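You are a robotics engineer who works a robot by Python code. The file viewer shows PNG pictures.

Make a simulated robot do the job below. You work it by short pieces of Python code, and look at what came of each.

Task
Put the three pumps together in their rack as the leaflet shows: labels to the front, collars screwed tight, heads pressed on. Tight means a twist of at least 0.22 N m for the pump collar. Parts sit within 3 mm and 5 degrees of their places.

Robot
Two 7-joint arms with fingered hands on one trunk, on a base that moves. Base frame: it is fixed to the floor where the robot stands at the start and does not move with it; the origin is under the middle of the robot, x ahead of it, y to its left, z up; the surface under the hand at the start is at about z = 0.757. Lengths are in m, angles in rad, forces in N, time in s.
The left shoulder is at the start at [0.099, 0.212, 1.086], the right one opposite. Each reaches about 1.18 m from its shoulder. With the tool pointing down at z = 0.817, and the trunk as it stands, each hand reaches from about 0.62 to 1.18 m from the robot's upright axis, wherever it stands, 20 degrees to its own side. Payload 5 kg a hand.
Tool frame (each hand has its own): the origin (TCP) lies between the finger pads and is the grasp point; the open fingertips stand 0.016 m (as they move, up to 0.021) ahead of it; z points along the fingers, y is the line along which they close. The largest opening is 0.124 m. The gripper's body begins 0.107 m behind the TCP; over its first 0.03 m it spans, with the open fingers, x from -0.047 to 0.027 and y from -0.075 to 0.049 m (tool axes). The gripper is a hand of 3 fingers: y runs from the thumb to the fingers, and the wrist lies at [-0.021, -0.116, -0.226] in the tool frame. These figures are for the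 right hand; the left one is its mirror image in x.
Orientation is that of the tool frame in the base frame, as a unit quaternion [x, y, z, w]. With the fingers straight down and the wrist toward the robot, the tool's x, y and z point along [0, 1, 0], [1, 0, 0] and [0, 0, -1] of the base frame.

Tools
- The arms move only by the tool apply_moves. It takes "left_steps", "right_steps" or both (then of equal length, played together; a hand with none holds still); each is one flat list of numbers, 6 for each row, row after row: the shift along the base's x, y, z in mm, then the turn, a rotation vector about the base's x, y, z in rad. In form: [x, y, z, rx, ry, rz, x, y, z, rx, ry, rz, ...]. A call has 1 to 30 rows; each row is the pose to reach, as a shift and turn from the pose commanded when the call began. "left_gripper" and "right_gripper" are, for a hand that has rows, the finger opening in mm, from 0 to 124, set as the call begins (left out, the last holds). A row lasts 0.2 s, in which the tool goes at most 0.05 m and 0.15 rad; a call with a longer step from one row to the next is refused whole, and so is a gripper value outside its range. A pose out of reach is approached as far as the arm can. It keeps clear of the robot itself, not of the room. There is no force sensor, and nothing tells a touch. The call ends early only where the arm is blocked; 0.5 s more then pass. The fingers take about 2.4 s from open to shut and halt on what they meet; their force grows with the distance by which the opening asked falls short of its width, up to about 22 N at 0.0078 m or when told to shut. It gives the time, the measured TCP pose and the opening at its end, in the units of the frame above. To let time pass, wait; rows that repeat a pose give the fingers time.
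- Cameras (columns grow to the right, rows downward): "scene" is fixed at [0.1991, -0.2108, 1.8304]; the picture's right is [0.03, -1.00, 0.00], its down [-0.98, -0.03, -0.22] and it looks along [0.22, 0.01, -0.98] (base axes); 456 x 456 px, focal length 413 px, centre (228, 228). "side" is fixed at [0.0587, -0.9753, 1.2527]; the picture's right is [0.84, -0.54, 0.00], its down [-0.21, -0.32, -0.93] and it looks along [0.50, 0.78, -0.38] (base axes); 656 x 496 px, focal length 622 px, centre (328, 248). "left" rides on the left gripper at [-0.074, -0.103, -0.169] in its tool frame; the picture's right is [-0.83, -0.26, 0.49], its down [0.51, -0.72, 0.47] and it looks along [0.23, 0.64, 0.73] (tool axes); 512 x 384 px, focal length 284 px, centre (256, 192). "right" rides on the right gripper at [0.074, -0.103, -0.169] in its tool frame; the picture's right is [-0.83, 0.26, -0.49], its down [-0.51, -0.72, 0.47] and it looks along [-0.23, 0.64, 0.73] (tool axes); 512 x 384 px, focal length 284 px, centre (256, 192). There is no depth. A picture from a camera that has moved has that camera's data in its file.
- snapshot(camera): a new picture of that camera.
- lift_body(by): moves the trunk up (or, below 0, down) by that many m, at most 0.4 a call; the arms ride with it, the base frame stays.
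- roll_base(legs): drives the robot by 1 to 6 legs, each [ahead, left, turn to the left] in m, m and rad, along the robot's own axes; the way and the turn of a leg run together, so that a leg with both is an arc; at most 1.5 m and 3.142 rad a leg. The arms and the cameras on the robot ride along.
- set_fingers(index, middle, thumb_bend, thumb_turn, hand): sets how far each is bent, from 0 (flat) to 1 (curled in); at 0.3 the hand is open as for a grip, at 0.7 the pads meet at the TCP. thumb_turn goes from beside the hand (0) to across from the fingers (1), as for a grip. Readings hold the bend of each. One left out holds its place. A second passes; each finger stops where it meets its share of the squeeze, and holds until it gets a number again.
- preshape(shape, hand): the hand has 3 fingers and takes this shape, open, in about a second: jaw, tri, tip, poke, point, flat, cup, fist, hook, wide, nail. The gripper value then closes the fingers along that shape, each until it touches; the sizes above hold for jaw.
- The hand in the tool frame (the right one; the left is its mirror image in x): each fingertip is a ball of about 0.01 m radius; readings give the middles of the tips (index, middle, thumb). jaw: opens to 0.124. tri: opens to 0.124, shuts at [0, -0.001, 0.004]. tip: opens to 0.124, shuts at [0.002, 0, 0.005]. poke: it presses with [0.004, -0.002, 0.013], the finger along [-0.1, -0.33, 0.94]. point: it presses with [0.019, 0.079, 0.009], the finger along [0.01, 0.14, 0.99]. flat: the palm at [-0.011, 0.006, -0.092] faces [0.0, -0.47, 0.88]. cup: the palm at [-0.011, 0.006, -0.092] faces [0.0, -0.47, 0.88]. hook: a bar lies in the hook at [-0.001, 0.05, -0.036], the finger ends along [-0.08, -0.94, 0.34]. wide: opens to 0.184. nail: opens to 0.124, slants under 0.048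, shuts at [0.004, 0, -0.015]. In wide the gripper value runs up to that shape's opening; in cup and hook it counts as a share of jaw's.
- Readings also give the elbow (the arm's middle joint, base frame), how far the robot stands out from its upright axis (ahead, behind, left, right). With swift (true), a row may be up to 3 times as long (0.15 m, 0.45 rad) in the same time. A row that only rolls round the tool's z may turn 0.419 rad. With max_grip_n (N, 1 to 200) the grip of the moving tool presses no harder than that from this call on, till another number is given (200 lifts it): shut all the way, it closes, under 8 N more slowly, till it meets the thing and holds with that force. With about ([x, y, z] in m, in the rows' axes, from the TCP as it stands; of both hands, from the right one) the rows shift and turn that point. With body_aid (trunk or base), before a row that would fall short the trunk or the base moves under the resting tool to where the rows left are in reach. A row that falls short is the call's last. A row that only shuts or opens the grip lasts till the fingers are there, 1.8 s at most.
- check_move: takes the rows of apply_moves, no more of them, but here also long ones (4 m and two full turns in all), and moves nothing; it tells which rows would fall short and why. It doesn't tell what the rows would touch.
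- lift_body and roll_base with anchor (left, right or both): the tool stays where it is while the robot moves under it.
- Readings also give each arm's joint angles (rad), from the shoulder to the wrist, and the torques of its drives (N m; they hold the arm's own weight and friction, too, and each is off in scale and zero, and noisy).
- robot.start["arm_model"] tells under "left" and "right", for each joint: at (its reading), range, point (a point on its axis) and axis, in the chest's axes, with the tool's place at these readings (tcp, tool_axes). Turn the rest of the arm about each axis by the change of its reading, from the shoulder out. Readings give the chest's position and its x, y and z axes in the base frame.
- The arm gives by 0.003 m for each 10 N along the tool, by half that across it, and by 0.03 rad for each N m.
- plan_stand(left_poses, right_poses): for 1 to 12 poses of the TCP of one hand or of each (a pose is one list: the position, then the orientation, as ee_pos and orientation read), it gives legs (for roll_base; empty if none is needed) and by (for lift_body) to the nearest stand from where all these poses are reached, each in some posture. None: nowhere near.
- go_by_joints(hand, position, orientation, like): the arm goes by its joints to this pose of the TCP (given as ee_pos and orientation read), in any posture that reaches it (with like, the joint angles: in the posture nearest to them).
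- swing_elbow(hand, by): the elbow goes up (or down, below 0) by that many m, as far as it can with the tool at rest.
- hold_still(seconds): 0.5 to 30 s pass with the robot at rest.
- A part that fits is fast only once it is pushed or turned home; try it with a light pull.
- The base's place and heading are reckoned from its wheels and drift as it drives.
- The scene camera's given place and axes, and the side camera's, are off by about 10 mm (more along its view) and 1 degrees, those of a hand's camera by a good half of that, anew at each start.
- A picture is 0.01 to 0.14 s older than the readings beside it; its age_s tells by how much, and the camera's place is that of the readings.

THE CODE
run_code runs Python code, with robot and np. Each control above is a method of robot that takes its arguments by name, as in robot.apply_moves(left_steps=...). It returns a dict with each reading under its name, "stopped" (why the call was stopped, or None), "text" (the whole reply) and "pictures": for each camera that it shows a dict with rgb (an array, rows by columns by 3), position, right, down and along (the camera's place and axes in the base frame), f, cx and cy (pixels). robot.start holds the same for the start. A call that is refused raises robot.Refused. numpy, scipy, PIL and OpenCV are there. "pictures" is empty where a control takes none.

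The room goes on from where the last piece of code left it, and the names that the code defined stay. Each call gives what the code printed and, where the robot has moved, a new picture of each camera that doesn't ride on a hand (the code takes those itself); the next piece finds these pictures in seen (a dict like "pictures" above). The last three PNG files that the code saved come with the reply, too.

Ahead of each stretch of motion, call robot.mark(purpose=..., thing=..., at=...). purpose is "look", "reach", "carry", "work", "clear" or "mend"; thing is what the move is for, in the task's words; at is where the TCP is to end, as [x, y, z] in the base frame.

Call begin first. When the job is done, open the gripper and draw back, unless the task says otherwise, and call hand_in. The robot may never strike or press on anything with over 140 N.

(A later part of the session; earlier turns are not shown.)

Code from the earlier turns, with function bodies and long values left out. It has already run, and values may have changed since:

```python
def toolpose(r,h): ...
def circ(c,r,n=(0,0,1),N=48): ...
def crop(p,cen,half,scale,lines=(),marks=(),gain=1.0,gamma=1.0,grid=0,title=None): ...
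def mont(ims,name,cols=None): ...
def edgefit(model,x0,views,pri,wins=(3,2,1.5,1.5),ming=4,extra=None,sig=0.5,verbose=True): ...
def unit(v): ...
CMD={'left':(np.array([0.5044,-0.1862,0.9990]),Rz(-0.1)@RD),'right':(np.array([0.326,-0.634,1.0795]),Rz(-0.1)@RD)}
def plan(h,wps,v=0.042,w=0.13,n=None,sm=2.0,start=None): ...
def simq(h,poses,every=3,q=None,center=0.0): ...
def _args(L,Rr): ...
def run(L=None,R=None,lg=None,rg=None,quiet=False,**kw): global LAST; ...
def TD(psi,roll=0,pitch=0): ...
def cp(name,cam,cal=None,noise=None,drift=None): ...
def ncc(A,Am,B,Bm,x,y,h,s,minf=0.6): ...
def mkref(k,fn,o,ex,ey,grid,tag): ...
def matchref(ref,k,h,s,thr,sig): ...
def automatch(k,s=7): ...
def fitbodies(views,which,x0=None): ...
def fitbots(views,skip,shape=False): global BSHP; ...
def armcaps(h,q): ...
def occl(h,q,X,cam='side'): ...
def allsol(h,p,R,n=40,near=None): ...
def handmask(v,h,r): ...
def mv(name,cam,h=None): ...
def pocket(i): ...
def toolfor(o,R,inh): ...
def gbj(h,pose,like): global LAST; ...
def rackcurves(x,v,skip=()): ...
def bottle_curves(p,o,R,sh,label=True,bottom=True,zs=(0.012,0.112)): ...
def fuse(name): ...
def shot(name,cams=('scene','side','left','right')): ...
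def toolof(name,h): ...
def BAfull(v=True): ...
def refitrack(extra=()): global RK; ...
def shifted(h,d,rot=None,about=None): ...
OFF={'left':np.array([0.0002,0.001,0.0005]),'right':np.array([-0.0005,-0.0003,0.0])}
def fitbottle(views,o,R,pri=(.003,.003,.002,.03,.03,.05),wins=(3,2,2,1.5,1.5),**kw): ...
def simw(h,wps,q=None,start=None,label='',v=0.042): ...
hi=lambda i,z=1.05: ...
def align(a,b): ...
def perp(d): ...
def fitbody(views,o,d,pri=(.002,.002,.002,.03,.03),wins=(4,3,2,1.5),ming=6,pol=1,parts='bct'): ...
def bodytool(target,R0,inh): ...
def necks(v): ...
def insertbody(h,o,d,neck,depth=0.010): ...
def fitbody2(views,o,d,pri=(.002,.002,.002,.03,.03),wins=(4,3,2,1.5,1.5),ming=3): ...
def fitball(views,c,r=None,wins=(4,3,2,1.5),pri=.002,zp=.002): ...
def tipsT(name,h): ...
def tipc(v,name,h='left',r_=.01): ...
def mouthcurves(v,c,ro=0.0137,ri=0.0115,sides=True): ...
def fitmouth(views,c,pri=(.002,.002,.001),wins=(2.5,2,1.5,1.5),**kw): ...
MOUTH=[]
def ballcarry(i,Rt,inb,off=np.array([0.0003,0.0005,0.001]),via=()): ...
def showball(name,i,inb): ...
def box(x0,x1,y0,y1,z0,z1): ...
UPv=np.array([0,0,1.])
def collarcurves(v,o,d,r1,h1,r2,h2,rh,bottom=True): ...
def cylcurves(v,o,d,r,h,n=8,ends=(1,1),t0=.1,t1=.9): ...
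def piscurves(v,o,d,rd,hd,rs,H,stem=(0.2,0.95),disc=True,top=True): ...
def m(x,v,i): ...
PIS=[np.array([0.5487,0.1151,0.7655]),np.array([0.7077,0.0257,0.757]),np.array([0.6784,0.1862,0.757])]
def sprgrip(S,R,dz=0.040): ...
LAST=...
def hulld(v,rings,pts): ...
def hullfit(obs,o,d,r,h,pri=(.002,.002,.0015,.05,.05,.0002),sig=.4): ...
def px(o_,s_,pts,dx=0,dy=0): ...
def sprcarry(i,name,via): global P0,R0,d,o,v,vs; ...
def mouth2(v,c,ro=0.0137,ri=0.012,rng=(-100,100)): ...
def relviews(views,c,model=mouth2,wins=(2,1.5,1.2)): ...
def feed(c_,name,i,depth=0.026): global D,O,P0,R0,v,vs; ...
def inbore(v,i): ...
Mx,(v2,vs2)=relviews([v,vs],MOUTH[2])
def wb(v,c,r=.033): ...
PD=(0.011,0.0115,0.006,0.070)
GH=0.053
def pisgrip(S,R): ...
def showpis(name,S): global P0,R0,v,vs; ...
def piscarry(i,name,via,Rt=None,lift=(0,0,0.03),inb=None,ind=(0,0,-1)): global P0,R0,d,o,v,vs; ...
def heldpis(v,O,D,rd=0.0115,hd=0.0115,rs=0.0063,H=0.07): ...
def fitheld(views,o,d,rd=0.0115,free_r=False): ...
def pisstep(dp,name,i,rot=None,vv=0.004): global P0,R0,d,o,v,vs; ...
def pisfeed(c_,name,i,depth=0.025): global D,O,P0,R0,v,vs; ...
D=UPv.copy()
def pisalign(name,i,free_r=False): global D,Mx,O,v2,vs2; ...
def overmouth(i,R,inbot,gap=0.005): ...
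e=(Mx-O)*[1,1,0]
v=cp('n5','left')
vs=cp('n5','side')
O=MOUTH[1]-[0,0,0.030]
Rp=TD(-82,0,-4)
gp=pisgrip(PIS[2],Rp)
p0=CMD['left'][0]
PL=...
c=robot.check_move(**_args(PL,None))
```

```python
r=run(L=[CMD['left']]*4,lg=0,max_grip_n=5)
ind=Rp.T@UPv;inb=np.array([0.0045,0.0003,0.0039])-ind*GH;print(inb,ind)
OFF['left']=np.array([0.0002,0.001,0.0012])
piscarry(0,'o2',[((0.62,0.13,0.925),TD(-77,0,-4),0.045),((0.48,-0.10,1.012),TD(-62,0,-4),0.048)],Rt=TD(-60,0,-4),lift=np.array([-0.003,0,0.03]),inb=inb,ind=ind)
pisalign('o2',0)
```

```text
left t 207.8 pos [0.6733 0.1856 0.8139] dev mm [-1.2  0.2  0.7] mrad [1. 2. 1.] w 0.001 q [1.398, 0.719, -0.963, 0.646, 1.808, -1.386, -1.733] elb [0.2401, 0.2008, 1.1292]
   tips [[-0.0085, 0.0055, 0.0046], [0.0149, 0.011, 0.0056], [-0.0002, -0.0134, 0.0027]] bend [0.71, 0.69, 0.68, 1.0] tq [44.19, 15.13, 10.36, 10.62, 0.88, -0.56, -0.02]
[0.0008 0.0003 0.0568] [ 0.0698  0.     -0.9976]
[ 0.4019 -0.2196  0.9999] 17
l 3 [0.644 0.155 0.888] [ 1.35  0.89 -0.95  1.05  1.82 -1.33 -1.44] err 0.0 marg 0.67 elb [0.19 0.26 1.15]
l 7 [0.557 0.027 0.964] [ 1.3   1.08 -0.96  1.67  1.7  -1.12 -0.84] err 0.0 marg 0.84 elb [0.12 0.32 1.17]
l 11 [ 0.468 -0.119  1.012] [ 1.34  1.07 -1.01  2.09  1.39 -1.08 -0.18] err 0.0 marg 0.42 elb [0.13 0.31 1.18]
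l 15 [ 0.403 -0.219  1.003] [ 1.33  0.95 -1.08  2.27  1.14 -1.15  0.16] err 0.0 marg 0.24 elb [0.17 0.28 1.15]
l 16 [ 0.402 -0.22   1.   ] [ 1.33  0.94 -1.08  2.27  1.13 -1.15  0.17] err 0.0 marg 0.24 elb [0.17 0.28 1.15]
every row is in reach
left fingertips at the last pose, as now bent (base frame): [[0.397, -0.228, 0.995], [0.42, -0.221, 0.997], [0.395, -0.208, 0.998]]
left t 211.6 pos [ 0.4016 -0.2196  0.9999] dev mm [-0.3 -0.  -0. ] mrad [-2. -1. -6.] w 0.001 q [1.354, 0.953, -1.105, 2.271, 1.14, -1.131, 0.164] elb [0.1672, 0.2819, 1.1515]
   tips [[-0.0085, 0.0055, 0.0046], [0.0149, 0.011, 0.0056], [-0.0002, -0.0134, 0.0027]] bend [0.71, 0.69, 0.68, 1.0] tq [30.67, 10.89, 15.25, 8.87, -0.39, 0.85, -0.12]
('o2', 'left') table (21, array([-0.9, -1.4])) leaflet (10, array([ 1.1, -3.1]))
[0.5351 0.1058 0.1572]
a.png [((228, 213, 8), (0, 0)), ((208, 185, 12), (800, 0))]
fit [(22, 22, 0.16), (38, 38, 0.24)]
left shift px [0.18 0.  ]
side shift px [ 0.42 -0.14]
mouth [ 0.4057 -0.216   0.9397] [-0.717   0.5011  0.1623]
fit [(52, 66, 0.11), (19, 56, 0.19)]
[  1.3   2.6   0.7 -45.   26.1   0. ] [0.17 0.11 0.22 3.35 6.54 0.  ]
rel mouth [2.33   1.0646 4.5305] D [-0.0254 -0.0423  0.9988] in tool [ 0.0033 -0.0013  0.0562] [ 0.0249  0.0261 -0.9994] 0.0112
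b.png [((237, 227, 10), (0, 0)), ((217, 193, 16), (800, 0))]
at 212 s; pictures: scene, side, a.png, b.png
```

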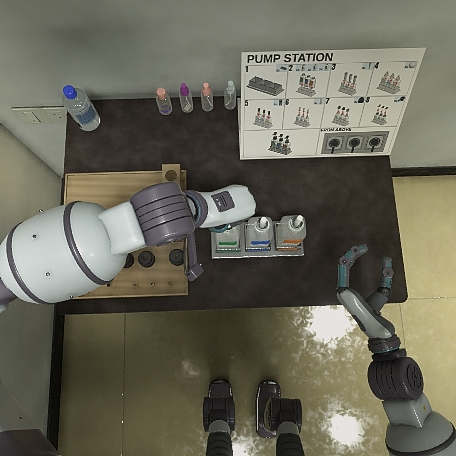

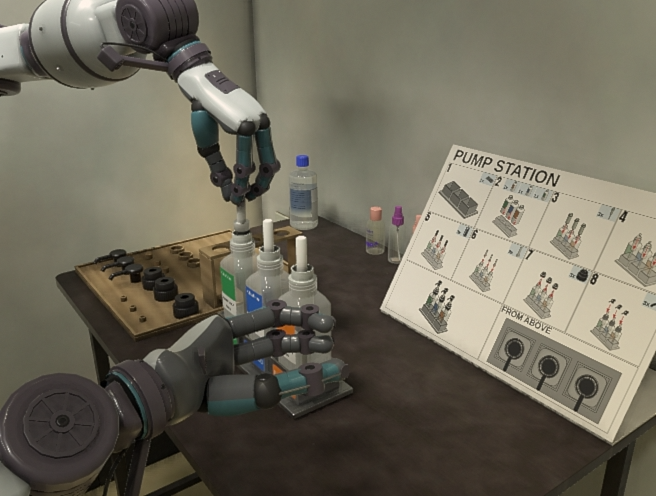

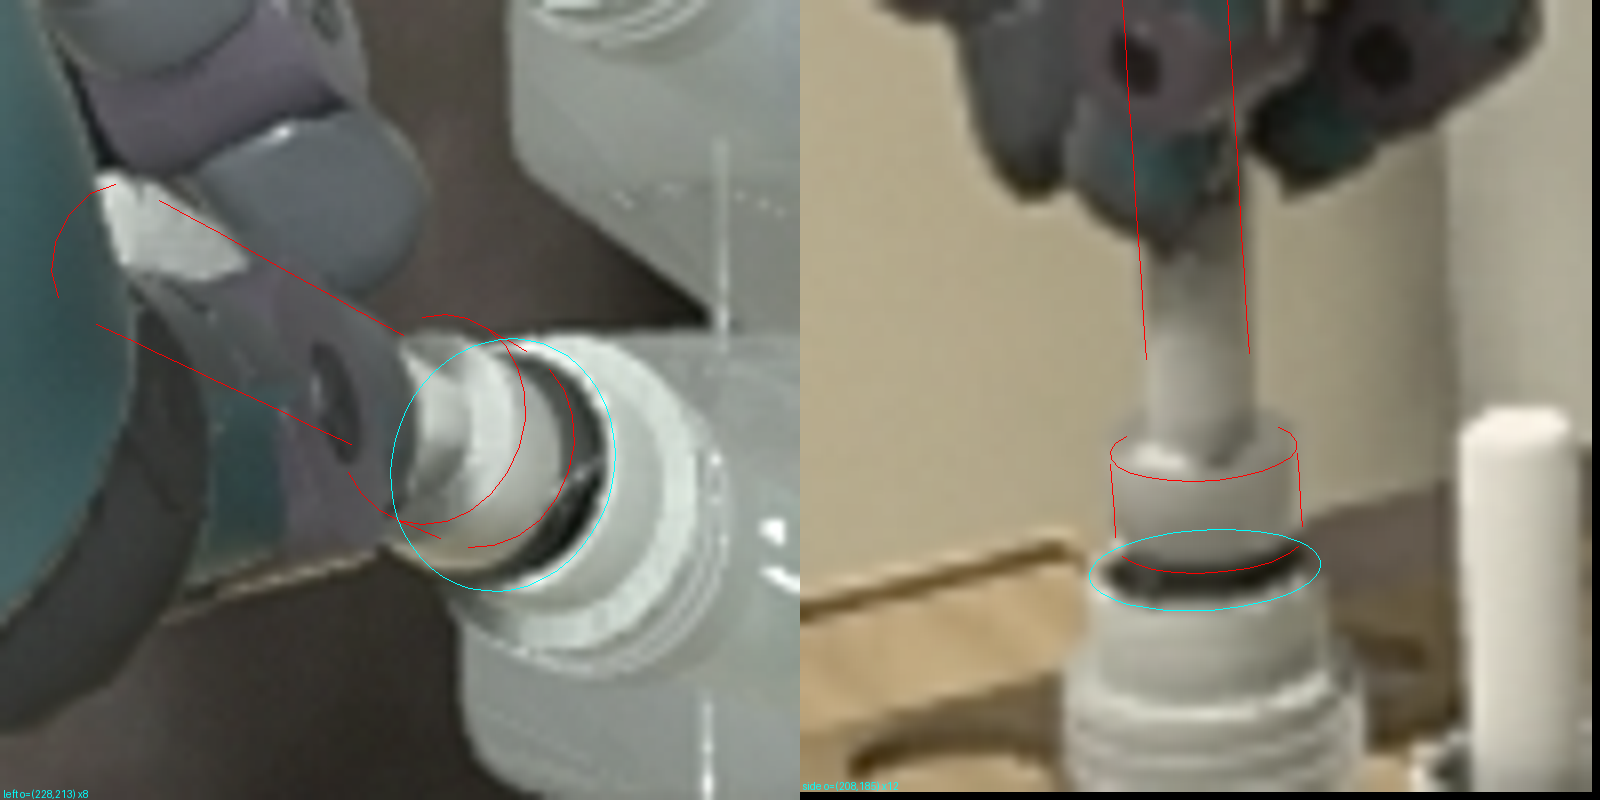

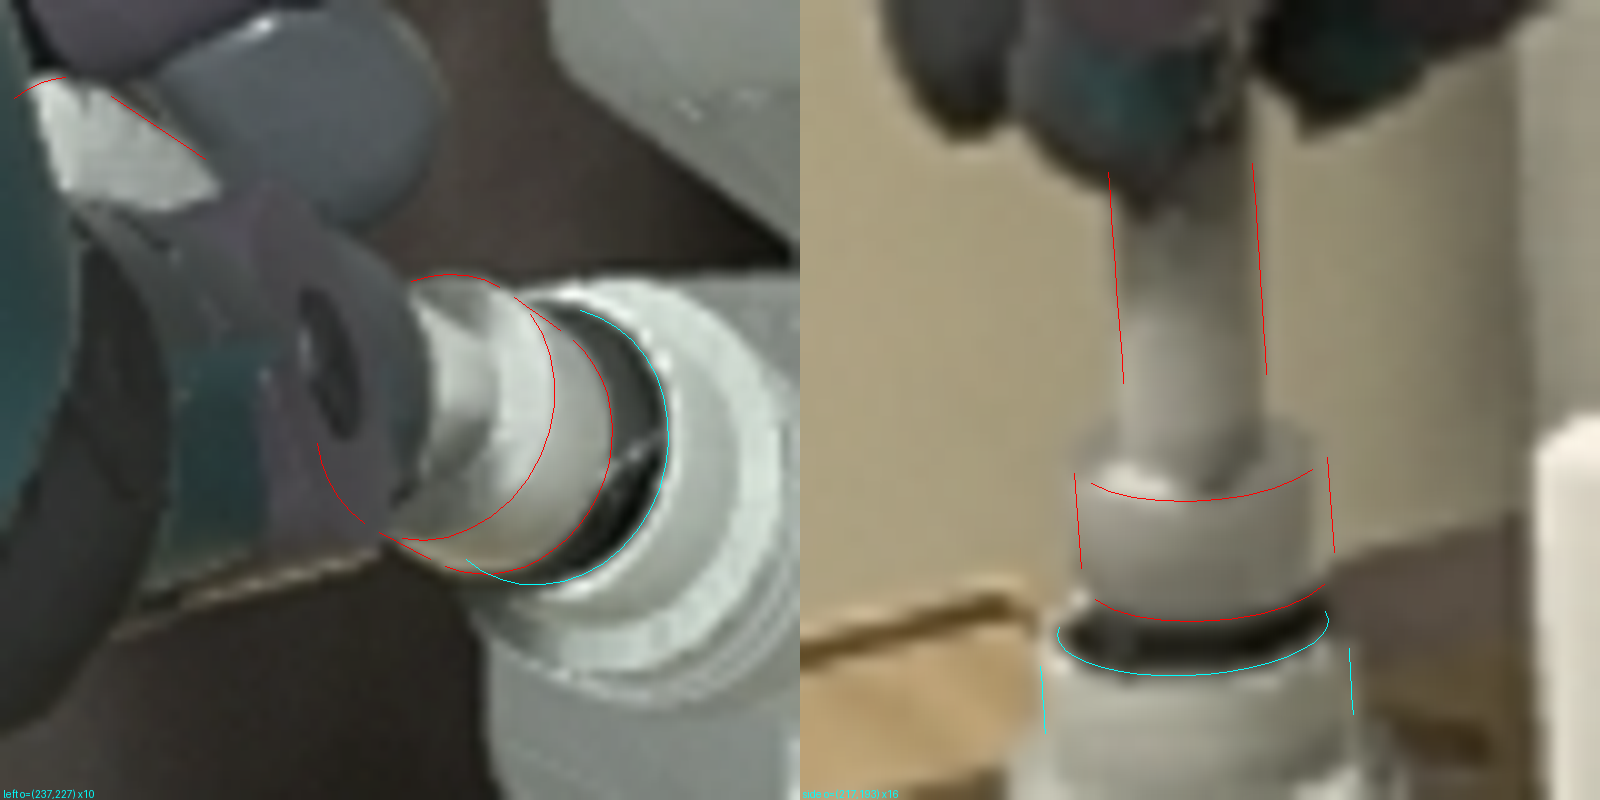

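```python
def chroma(v,k=4.0):
    w=dict(v);a=v['rgb'].astype(float);m_=a.mean(-1,keepdims=True)+8
    c=128+k*60*(a[...,2:3]-a[...,0:1])/m_*2+60
    w['rgb']=np.clip(np.repeat(c,3,-1),0,255).astype(np.uint8);w.pop('sm',None);w['chroma']=True;return w
vc=chroma(vs2)
def m(x,v,i):
    a,b=perp(D);O_=O+x[:3];D_=unit(D+a*x[3]+b*x[4])
    cs=heldpis(v,O_,D_,0.0112)
    if i==1:return cs[4:]
    if i==2:return cs[:4]
    return cs
x,s,T=edgefit(m,np.zeros(5),[v2,vs2,vc],[.002,.002,.0015,.04,.04],wins=(2.5,2,1.5,1.2),ming=2.5)
a,b=perp(D);O2=O+x[:3];D2=unit(D+a*x[3]+b*x[4]);print((O2-Mx)*1000,D2,s*1000)
mont([crop(w,O2+[0,0,.016],hf,s_,[c for c,_ in heldpis(w,O2,D2,.0112)]+[(c,(0,255,255)) for c,_ in mouth2(w,Mx)],gamma=.9) for w,hf,s_ in((v2,(30,30),10),(vs2,(19,19),16),(vc,(19,19),16))],'b.png')
```

```text
fit [(53, 66, 0.13), (18, 20, 0.3), (19, 36, 0.37)]
[2.2006 1.1239 4.7873] [-0.0269 -0.0421  0.9988] [0.1432 0.1054 0.1993 3.2664 6.1103]
b.png [((247, 237, 10), (0, 0)), ((223, 199, 16), (608, 0)), ((223, 199, 16), (1216, 0))]
at 212 s; pictures: b.png
```

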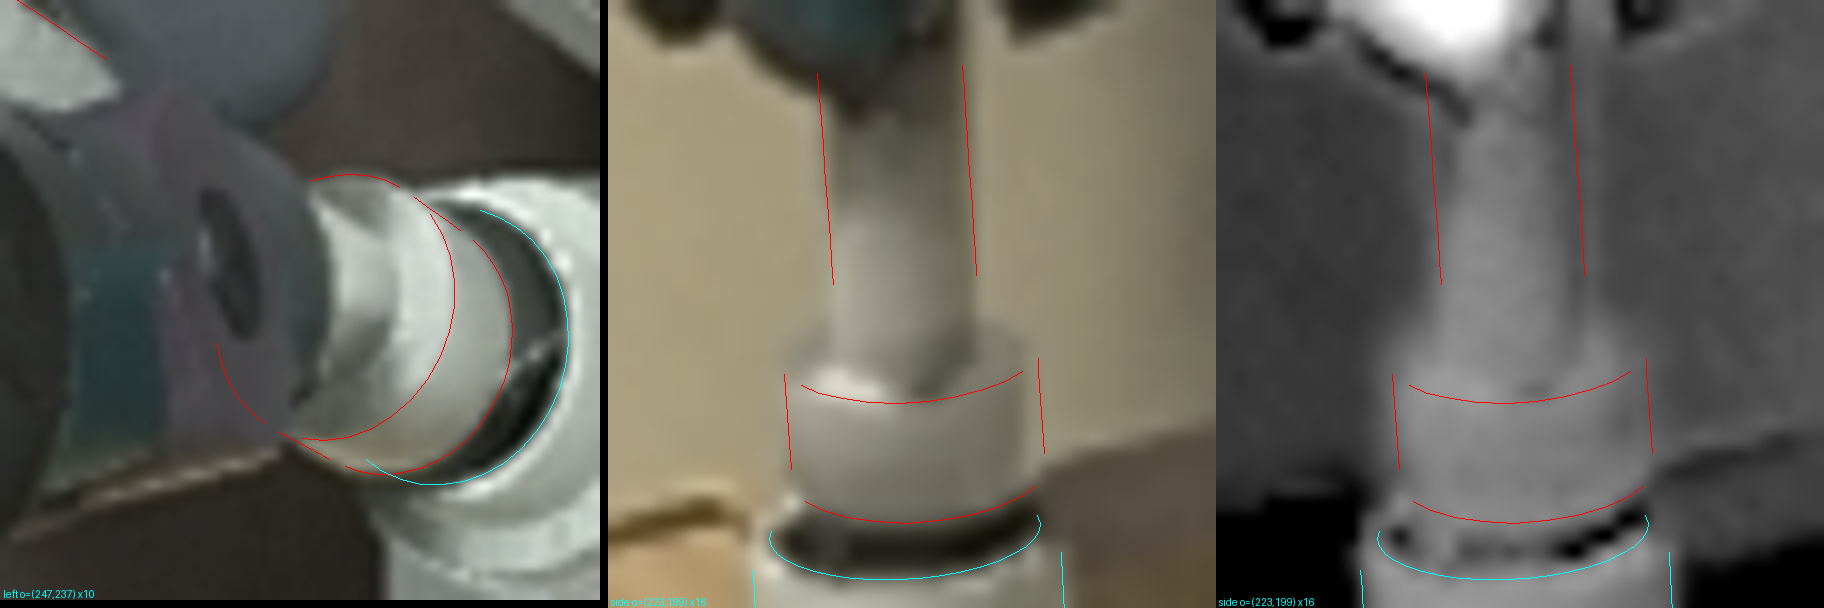

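```python
MOUTH[0]=Mx;O,D=O2,D2
pisstep([-0.002,-0.0012,-0.002],'o3',0,rot=align(D,UPv))
pisalign('o3',0)
```

```text
left t 212.3 pos [ 0.4003 -0.2183  1.    ] dev mm [-1.1  0.1  1.8] mrad [-2. -0. -1.] w 0.0004 q [1.337, 0.97, -1.091, 2.26, 1.18, -1.093, 0.154] elb [0.1569, 0.2867, 1.1515]
   tips [[-0.0085, 0.0055, 0.0046], [0.0165, 0.0099, 0.0045], [-0.0014, -0.0127, 0.0029]] bend [0.7, 0.7, 0.68, 1.0] tq [29.65, 10.71, 16.0, 9.5, -0.39, 0.99, -0.06]
('o3', 'left') table (24, array([ 1.1, -1.1])) leaflet (10, array([ 3.9, -3.4]))
[0.1426 1.3766 1.1485]
fit [(19, 22, 0.2), (38, 38, 0.16)]
left shift px [0.14 0.12]
side shift px [ 0.3  -0.09]
mouth [ 0.4059 -0.2158  0.9396] [ 0.2289  0.1418 -0.0576]
fit [(47, 66, 0.15), (24, 56, 0.37)]
[  0.8   0.6  -0.2 -13.9   8.7   0. ] [0.16 0.13 0.22 3.3  5.86 0.  ]
rel mouth [0.3946 1.785  3.6217] D [-0.0088 -0.0165  0.9998] in tool [ 0.0042 -0.0015  0.0562] [ 0.0092  0.0328 -0.9994] 0.0112
b.png [((237, 227, 10), (0, 0)), ((215, 194, 16), (800, 0))]
at 212 s; pictures: scene, side, b.png
```

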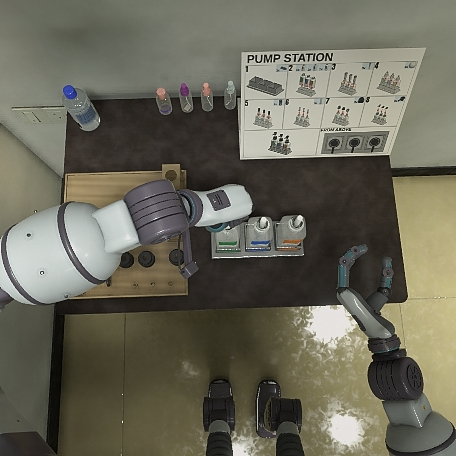

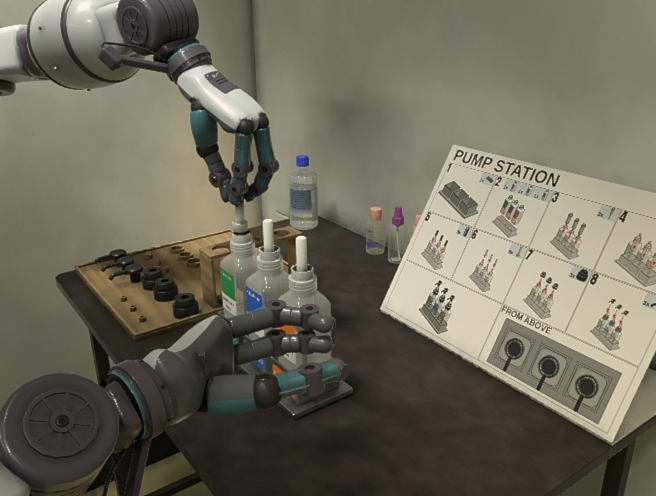

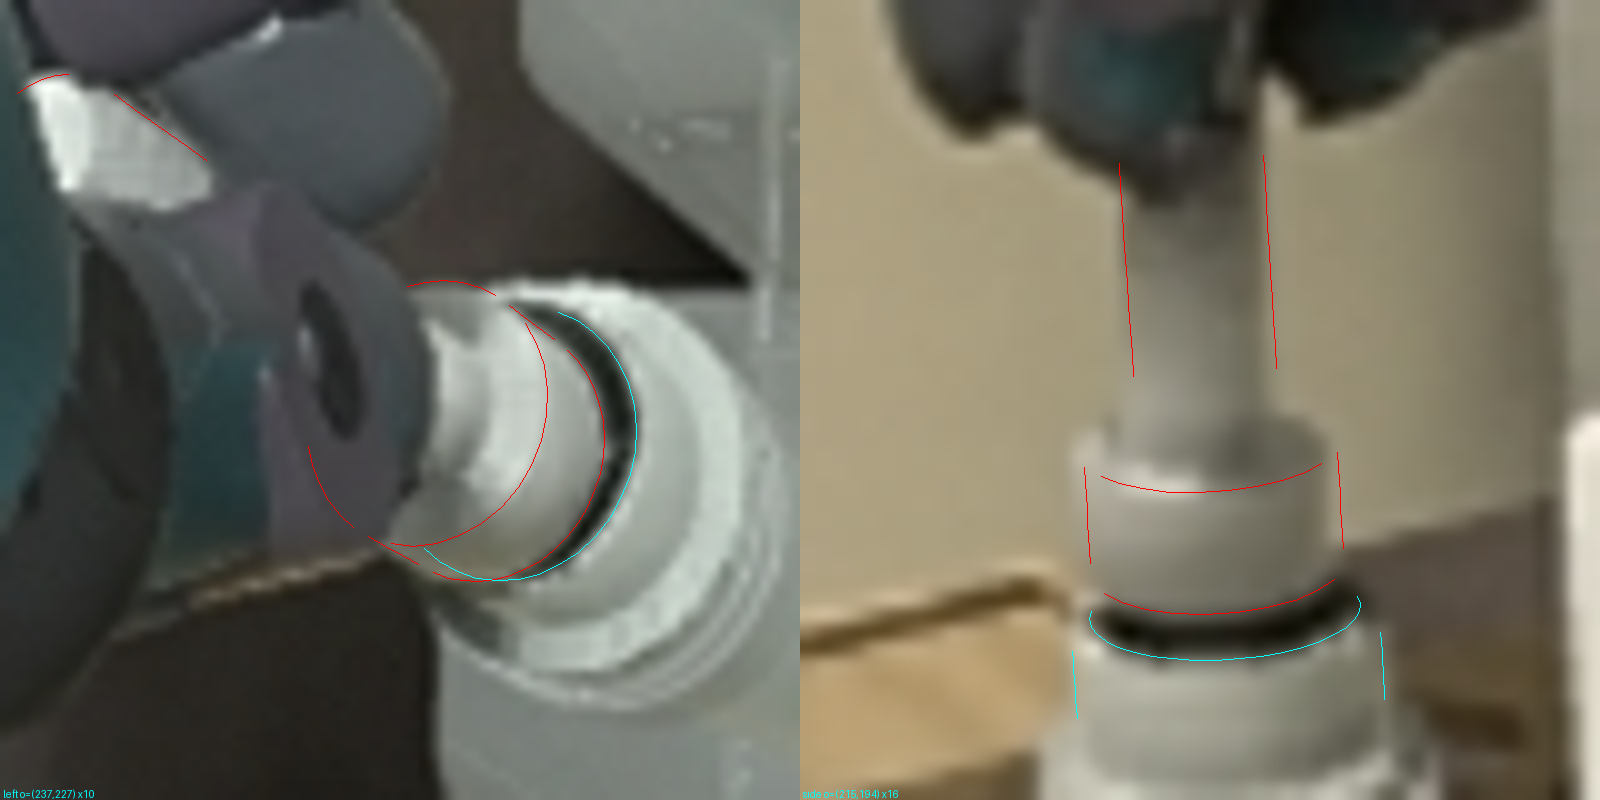

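```python
pisstep([-0.0001,-0.002,-0.001],'o4',0,rot=align(D,UPv))
pisalign('o4',0)
```

```text
left t 213.0 pos [ 0.4011 -0.2184  0.9977] dev mm [-0.7  1.1  0.4] mrad [-2. -3.  4.] w 0.0004 q [1.33, 0.974, -1.087, 2.253, 1.194, -1.077, 0.147] elb [0.1575, 0.2894, 1.1508]
   tips [[-0.0085, 0.0055, 0.0046], [0.0165, 0.0099, 0.0045], [-0.0014, -0.0127, 0.0029]] bend [0.7, 0.7, 0.68, 1.0] tq [30.01, 10.57, 15.59, 9.94, -0.3, 1.07, -0.05]
('o4', 'left') table (23, array([-1.5, -1.4])) leaflet (10, array([ 0.2, -3.2]))
[0.5543 1.01   0.5713]
fit [(20, 22, 0.17), (38, 38, 0.22)]
left shift px [0.19 0.04]
side shift px [ 0.51 -0.11]
mouth [ 0.4057 -0.2159  0.9394] [-0.0193  0.0477 -0.3024]
fit [(50, 66, 0.15), (28, 56, 0.27)]
[-0.3  0.4  0.8 -1.6  3.4  0. ] [0.14 0.12 0.2  3.27 5.86 0.  ]
rel mouth [ 0.7383 -0.1114  3.0439] D [-0.005  -0.0004  1.    ] in tool [ 0.0042 -0.002   0.0554] [ 0.0054  0.0325 -0.9995] 0.0112
b.png [((237, 227, 10), (0, 0)), ((216, 195, 16), (800, 0))]
at 213 s; pictures: scene, side, b.png
```

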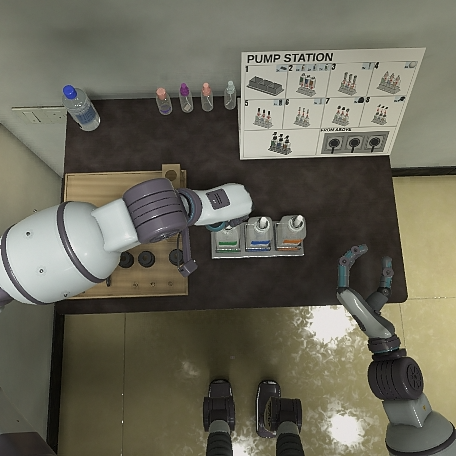

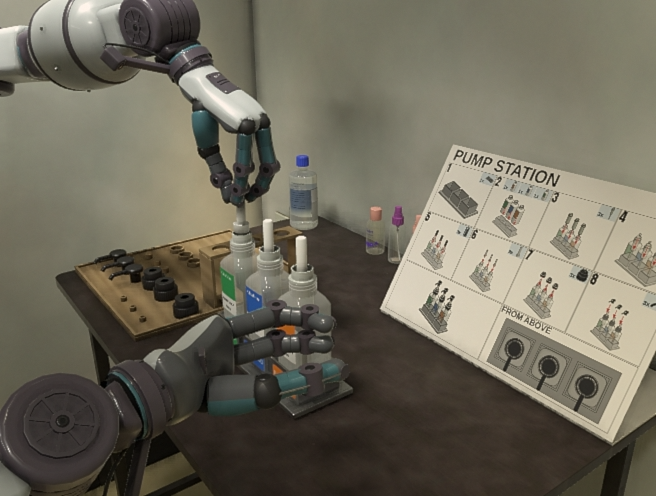

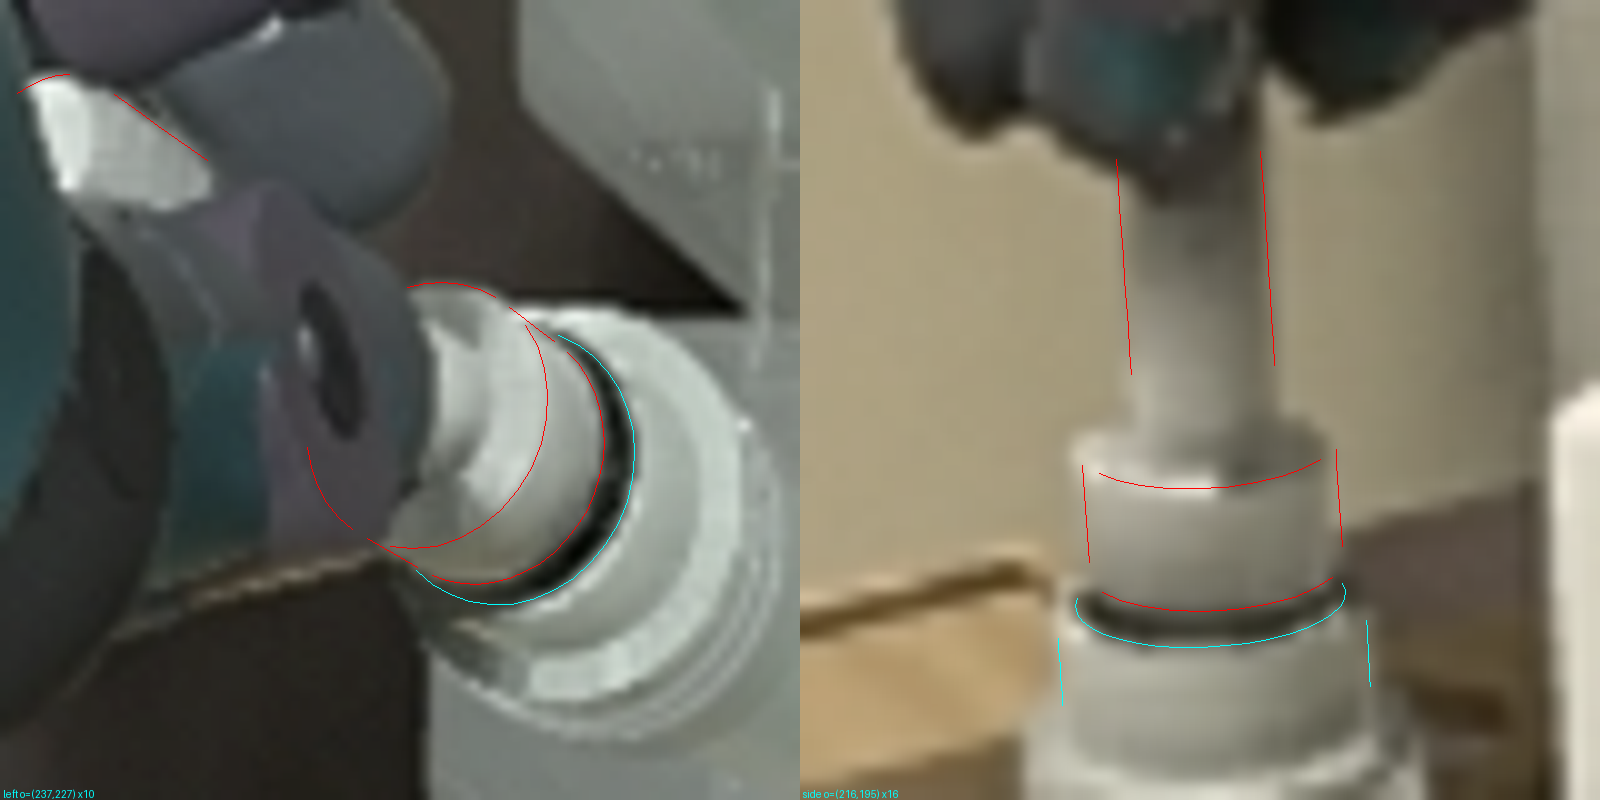

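```python
MOUTH[0]=Mx
pisfeed([-0.0004,0.0,0],'o5',0,depth=(O-Mx)[2]+0.028)
```

```text
left t 214.8 pos [ 0.4009 -0.2191  0.968 ] dev mm [-0.5  0.4  1.8] mrad [-3. -1.  1.] w 0.0004 q [1.297, 0.974, -1.124, 2.238, 1.145, -1.03, 0.138] elb [0.1477, 0.291, 1.1426]
   tips [[-0.0085, 0.0055, 0.0046], [0.0165, 0.0099, 0.0045], [-0.0014, -0.0127, 0.0029]] bend [0.7, 0.7, 0.68, 1.0] tq [30.76, 12.12, 15.64, 10.04, -0.43, 0.82, -0.02]
('o5', 'left') table (20, array([-0.5, -1.7])) leaflet (12, array([ 0.7, -3.9]))
[0.401  0.0187 0.5563]
a.png [((210, 207, 8), (0, 0)), ((208, 190, 12), (800, 0))]
at 215 s; pictures: scene, side, a.png
```

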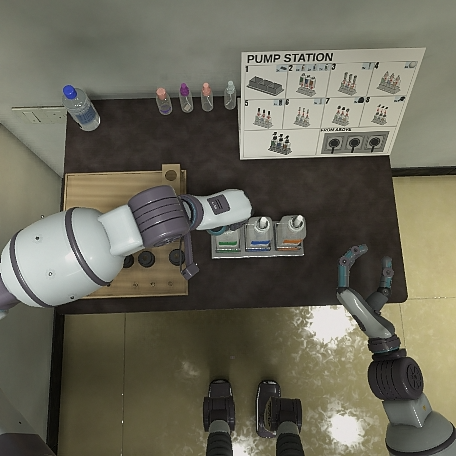

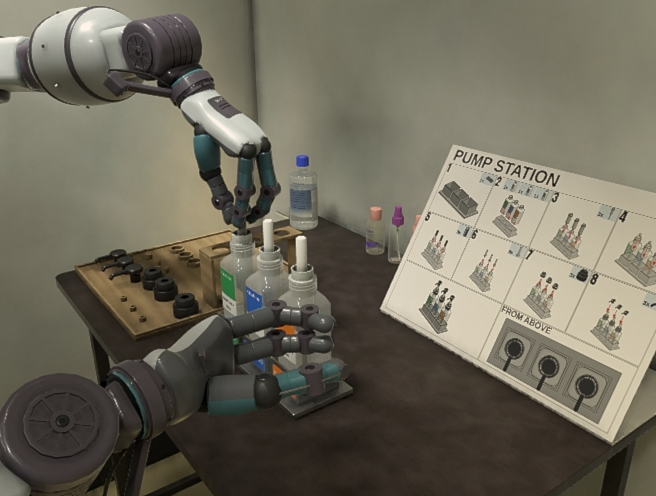

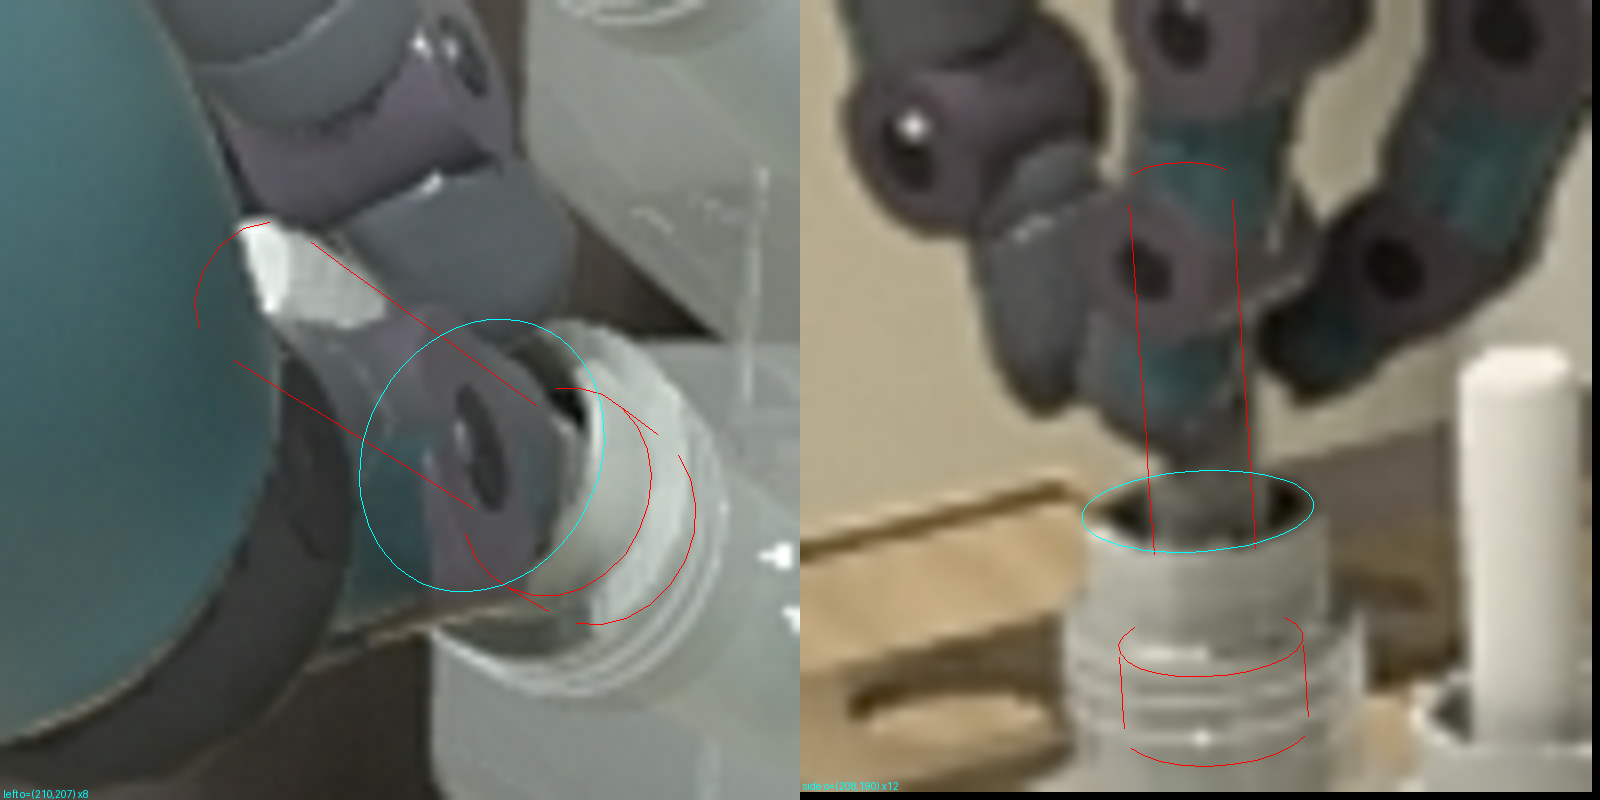

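```python
robot.mark(purpose='clear',thing='piston',at=[float(x) for x in CMD['left'][0]])
r=run(L=[CMD['left']]*2,lg=30)
shot('o6',('scene','side','left','right'));automatch(('o6','left'));BAfull(None)
v=cp('o6','left');vs=cp('o6','side');O=MOUTH[0]-[0,0,0.030]
mont([crop(w,MOUTH[0]+[0,0,.015],hf,s_,[c for c,_ in piscurves(w,O,UPv,*PD,disc=False,stem=(.35,1))]+[(circ(MOUTH[0],.0137),(0,255,255))],gamma=.8) for w,hf,s_ in((v,(50,50),8),(vs,(33,33),12))],'b.png')
crop(vs,(530,330),(126,110),6).save('a.png')
```

```text
left t 216.6 pos [ 0.4008 -0.219   0.9681] dev mm [-0.6  0.5  1.9] mrad [-3. -1.  1.] w 0.0294 q [1.297, 0.974, -1.124, 2.238, 1.145, -1.03, 0.138] elb [0.1477, 0.291, 1.1426]
   tips [[-0.0089, 0.0242, 0.0049], [0.0159, 0.0247, 0.0052], [-0.0003, -0.0256, 0.0032]] bend [0.6, 0.6, 0.6, 1.0] tq [29.89, 11.43, 15.01, 9.89, -0.32, 0.92, -0.16]
('o6', 'left') table (22, array([-0.3, -1.7])) leaflet (11, array([ 0.5, -3.9]))
b.png [((210, 207, 8), (0, 0)), ((208, 190, 12), (800, 0))]
at 217 s; pictures: scene, side, b.png, a.png
```

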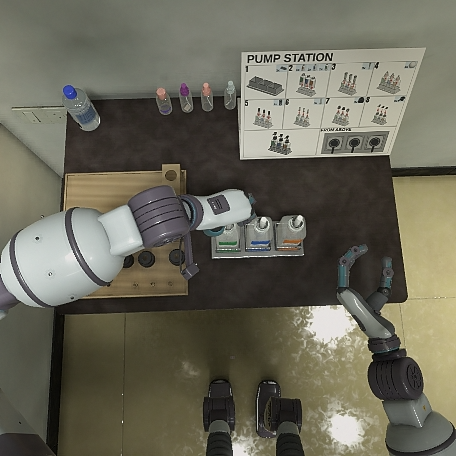

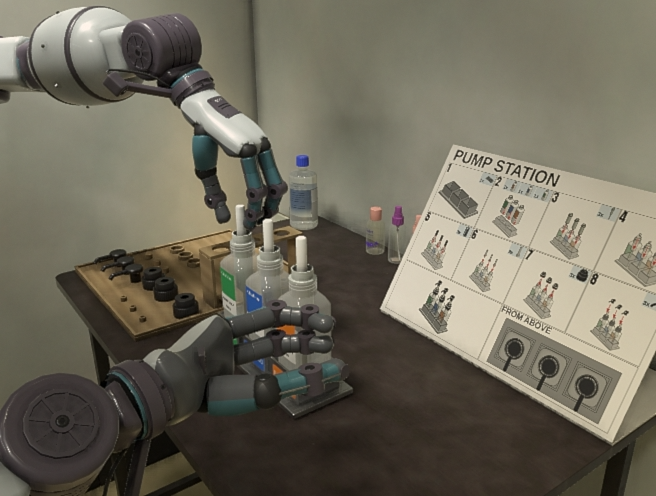

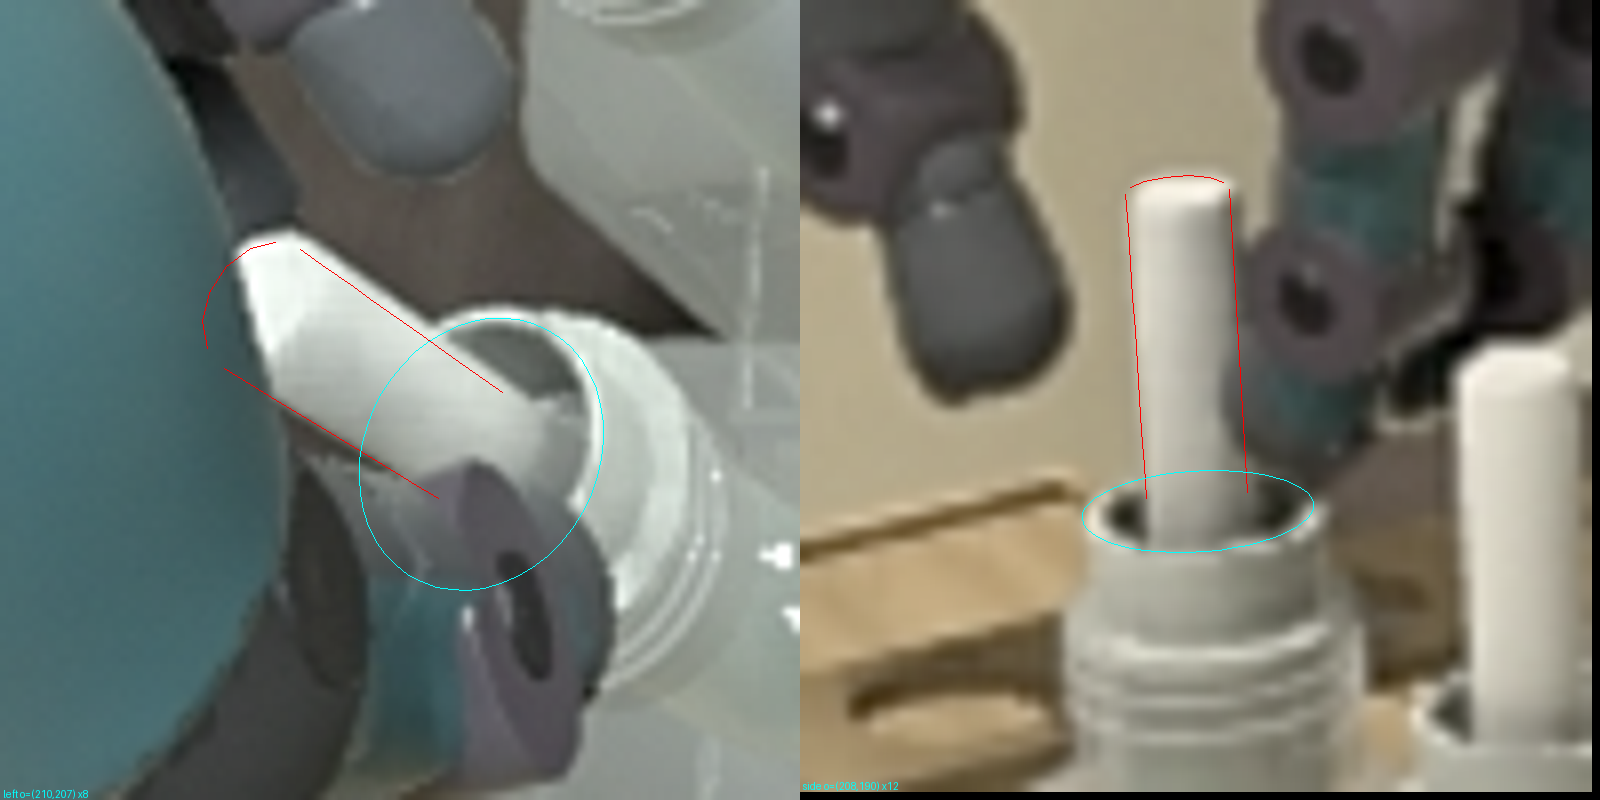

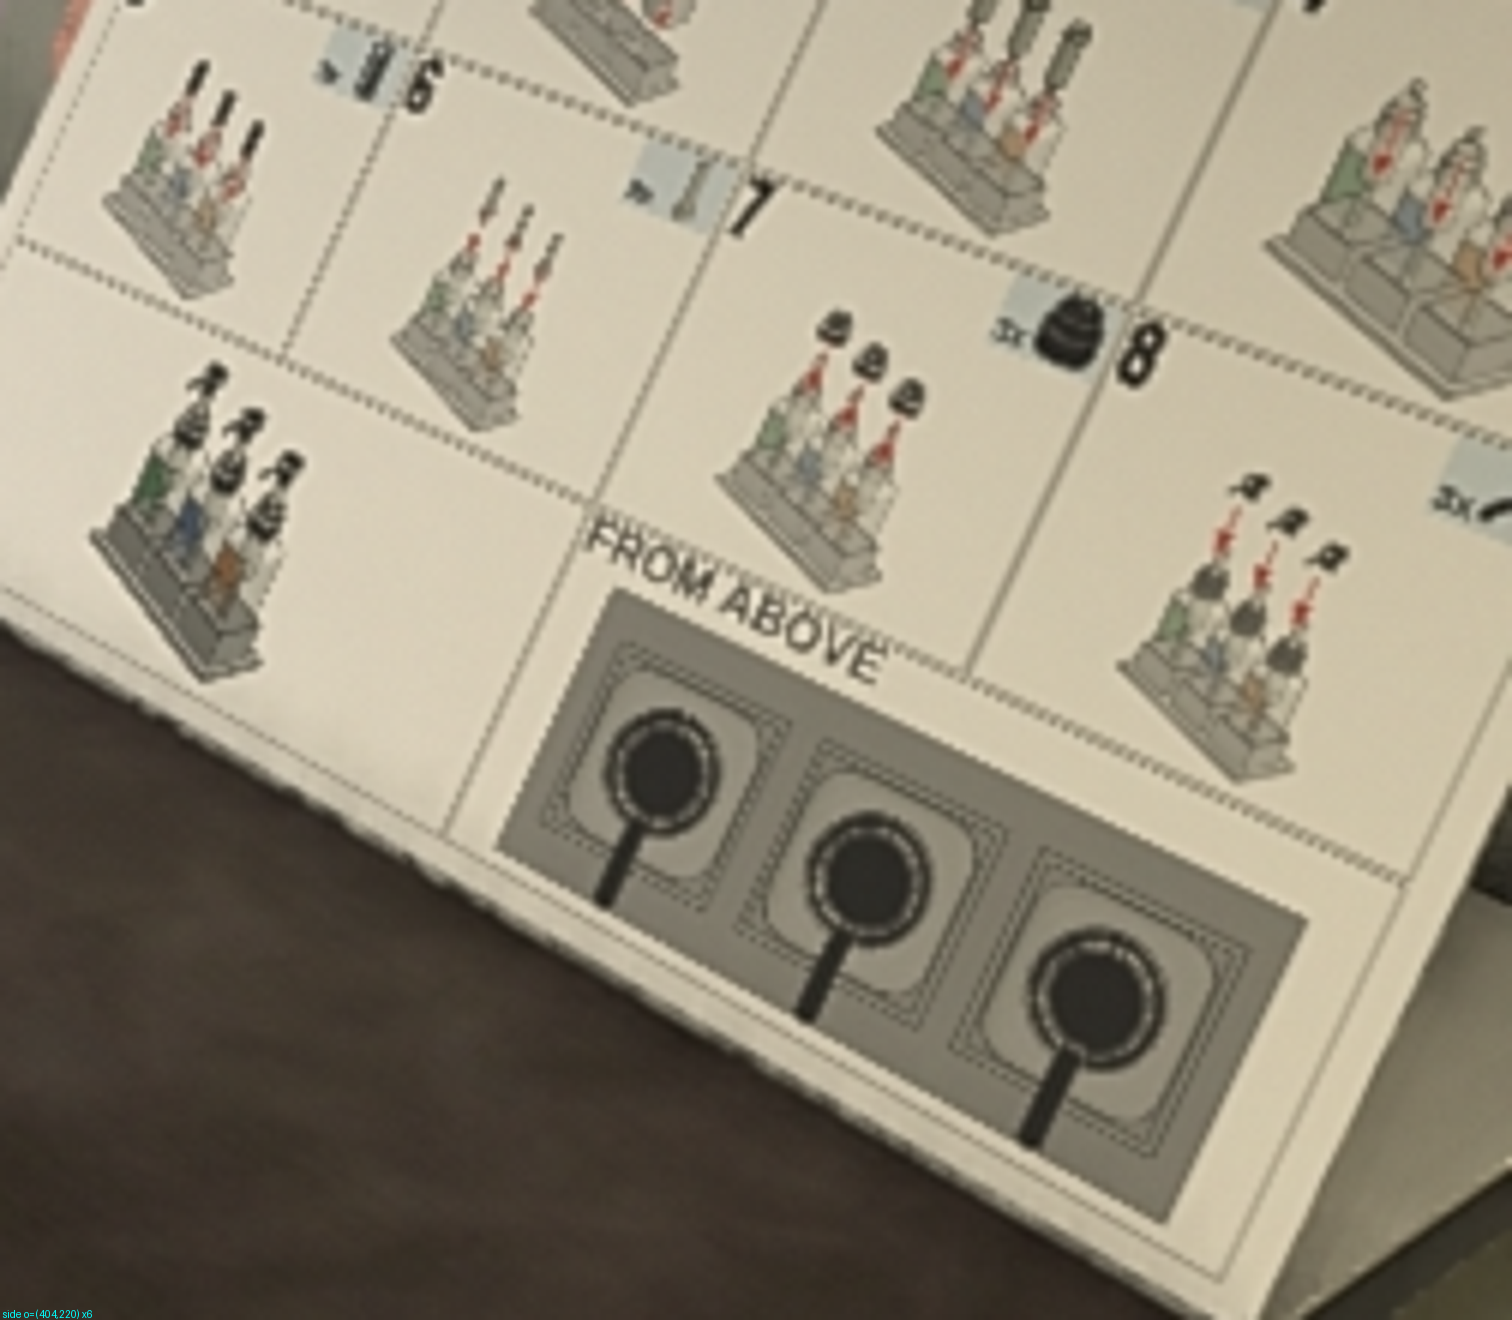

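```python
sc=cp('o6','scene');Pr,Rr=toolpose(LAST,'right');print(LAST['right_fingertips'],LAST['right_gripper_width'])
def tg(x):
    L=[(np.array([Pr+Rr@[x,y,z] for z in(0.02,-0.12)]),(255,0,0) if abs(y)<1e-6 else(255,255,0)) for y in np.arange(-0.08,0.081,0.02)]
    return L+[(np.array([Pr+Rr@[x,y,z] for y in(-0.08,0.08)]),(255,0,0) if abs(z)<1e-6 else(255,255,0)) for z in np.arange(-0.12,0.021,0.02)]
mont([crop(sc,Pr+Rr@[0,0,-.045],(45,45),10,tg(x),gamma=.6) for x in(-0.016,0.0)],'a.png')
am=robot.start['arm_model']['left'];print(am)
```

```text
[[0.0082, 0.0294, 0.0049], [-0.0151, 0.0286, 0.0055], [0.0002, -0.0318, 0.0041]] 0.0402
a.png [((321, 231, 10), (0, 0)), ((321, 231, 10), (900, 0))]
{'at': [1.93452, 0.41399, -0.943, 2.05111, 0.85277, -2.0101, 1.19799], 'range': [[-1.15192, 2.96706], [-0.40143, 2.56563], [-2.56563, 2.56563], [0.03491, 2.51327], [-2.86234, 2.86234], [-2.00713, 2.00713], [-3.00197, 3.00197]], 'point': [[0.02, 0.1279, 0.0], [0.02, 0.2117, 0.0], [0.1428, 0.2694, 0.0467], [0.4327, 0.3775, 0.1797], [0.4176, 0.2589, 0.2631], [0.3243, 0.0058, 0.395], [0.3769, 0.0058, 0.379]], 'axis': [[0.0, -1.0, 0.0], [-0.3558, 0.0, 0.9346], [-0.8556, -0.4022, -0.3257], [0.5087, -0.5378, -0.6723], [0.3109, 0.8429, -0.4391], [-0.27, -0.3646, -0.8912], [-0.957, -0.0004, 0.2901]], 'slides': [False, False, False, False, False, False, False], 'tcp': [0.5508, -0.0155, 0.2812], 'tool_axes': [[-0.0005, 1.0, -0.0003], [0.8076, 0.0006, 0.5897], [0.5897, 0.0001, -0.8076]]}
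at 217 s; pictures: a.png
```

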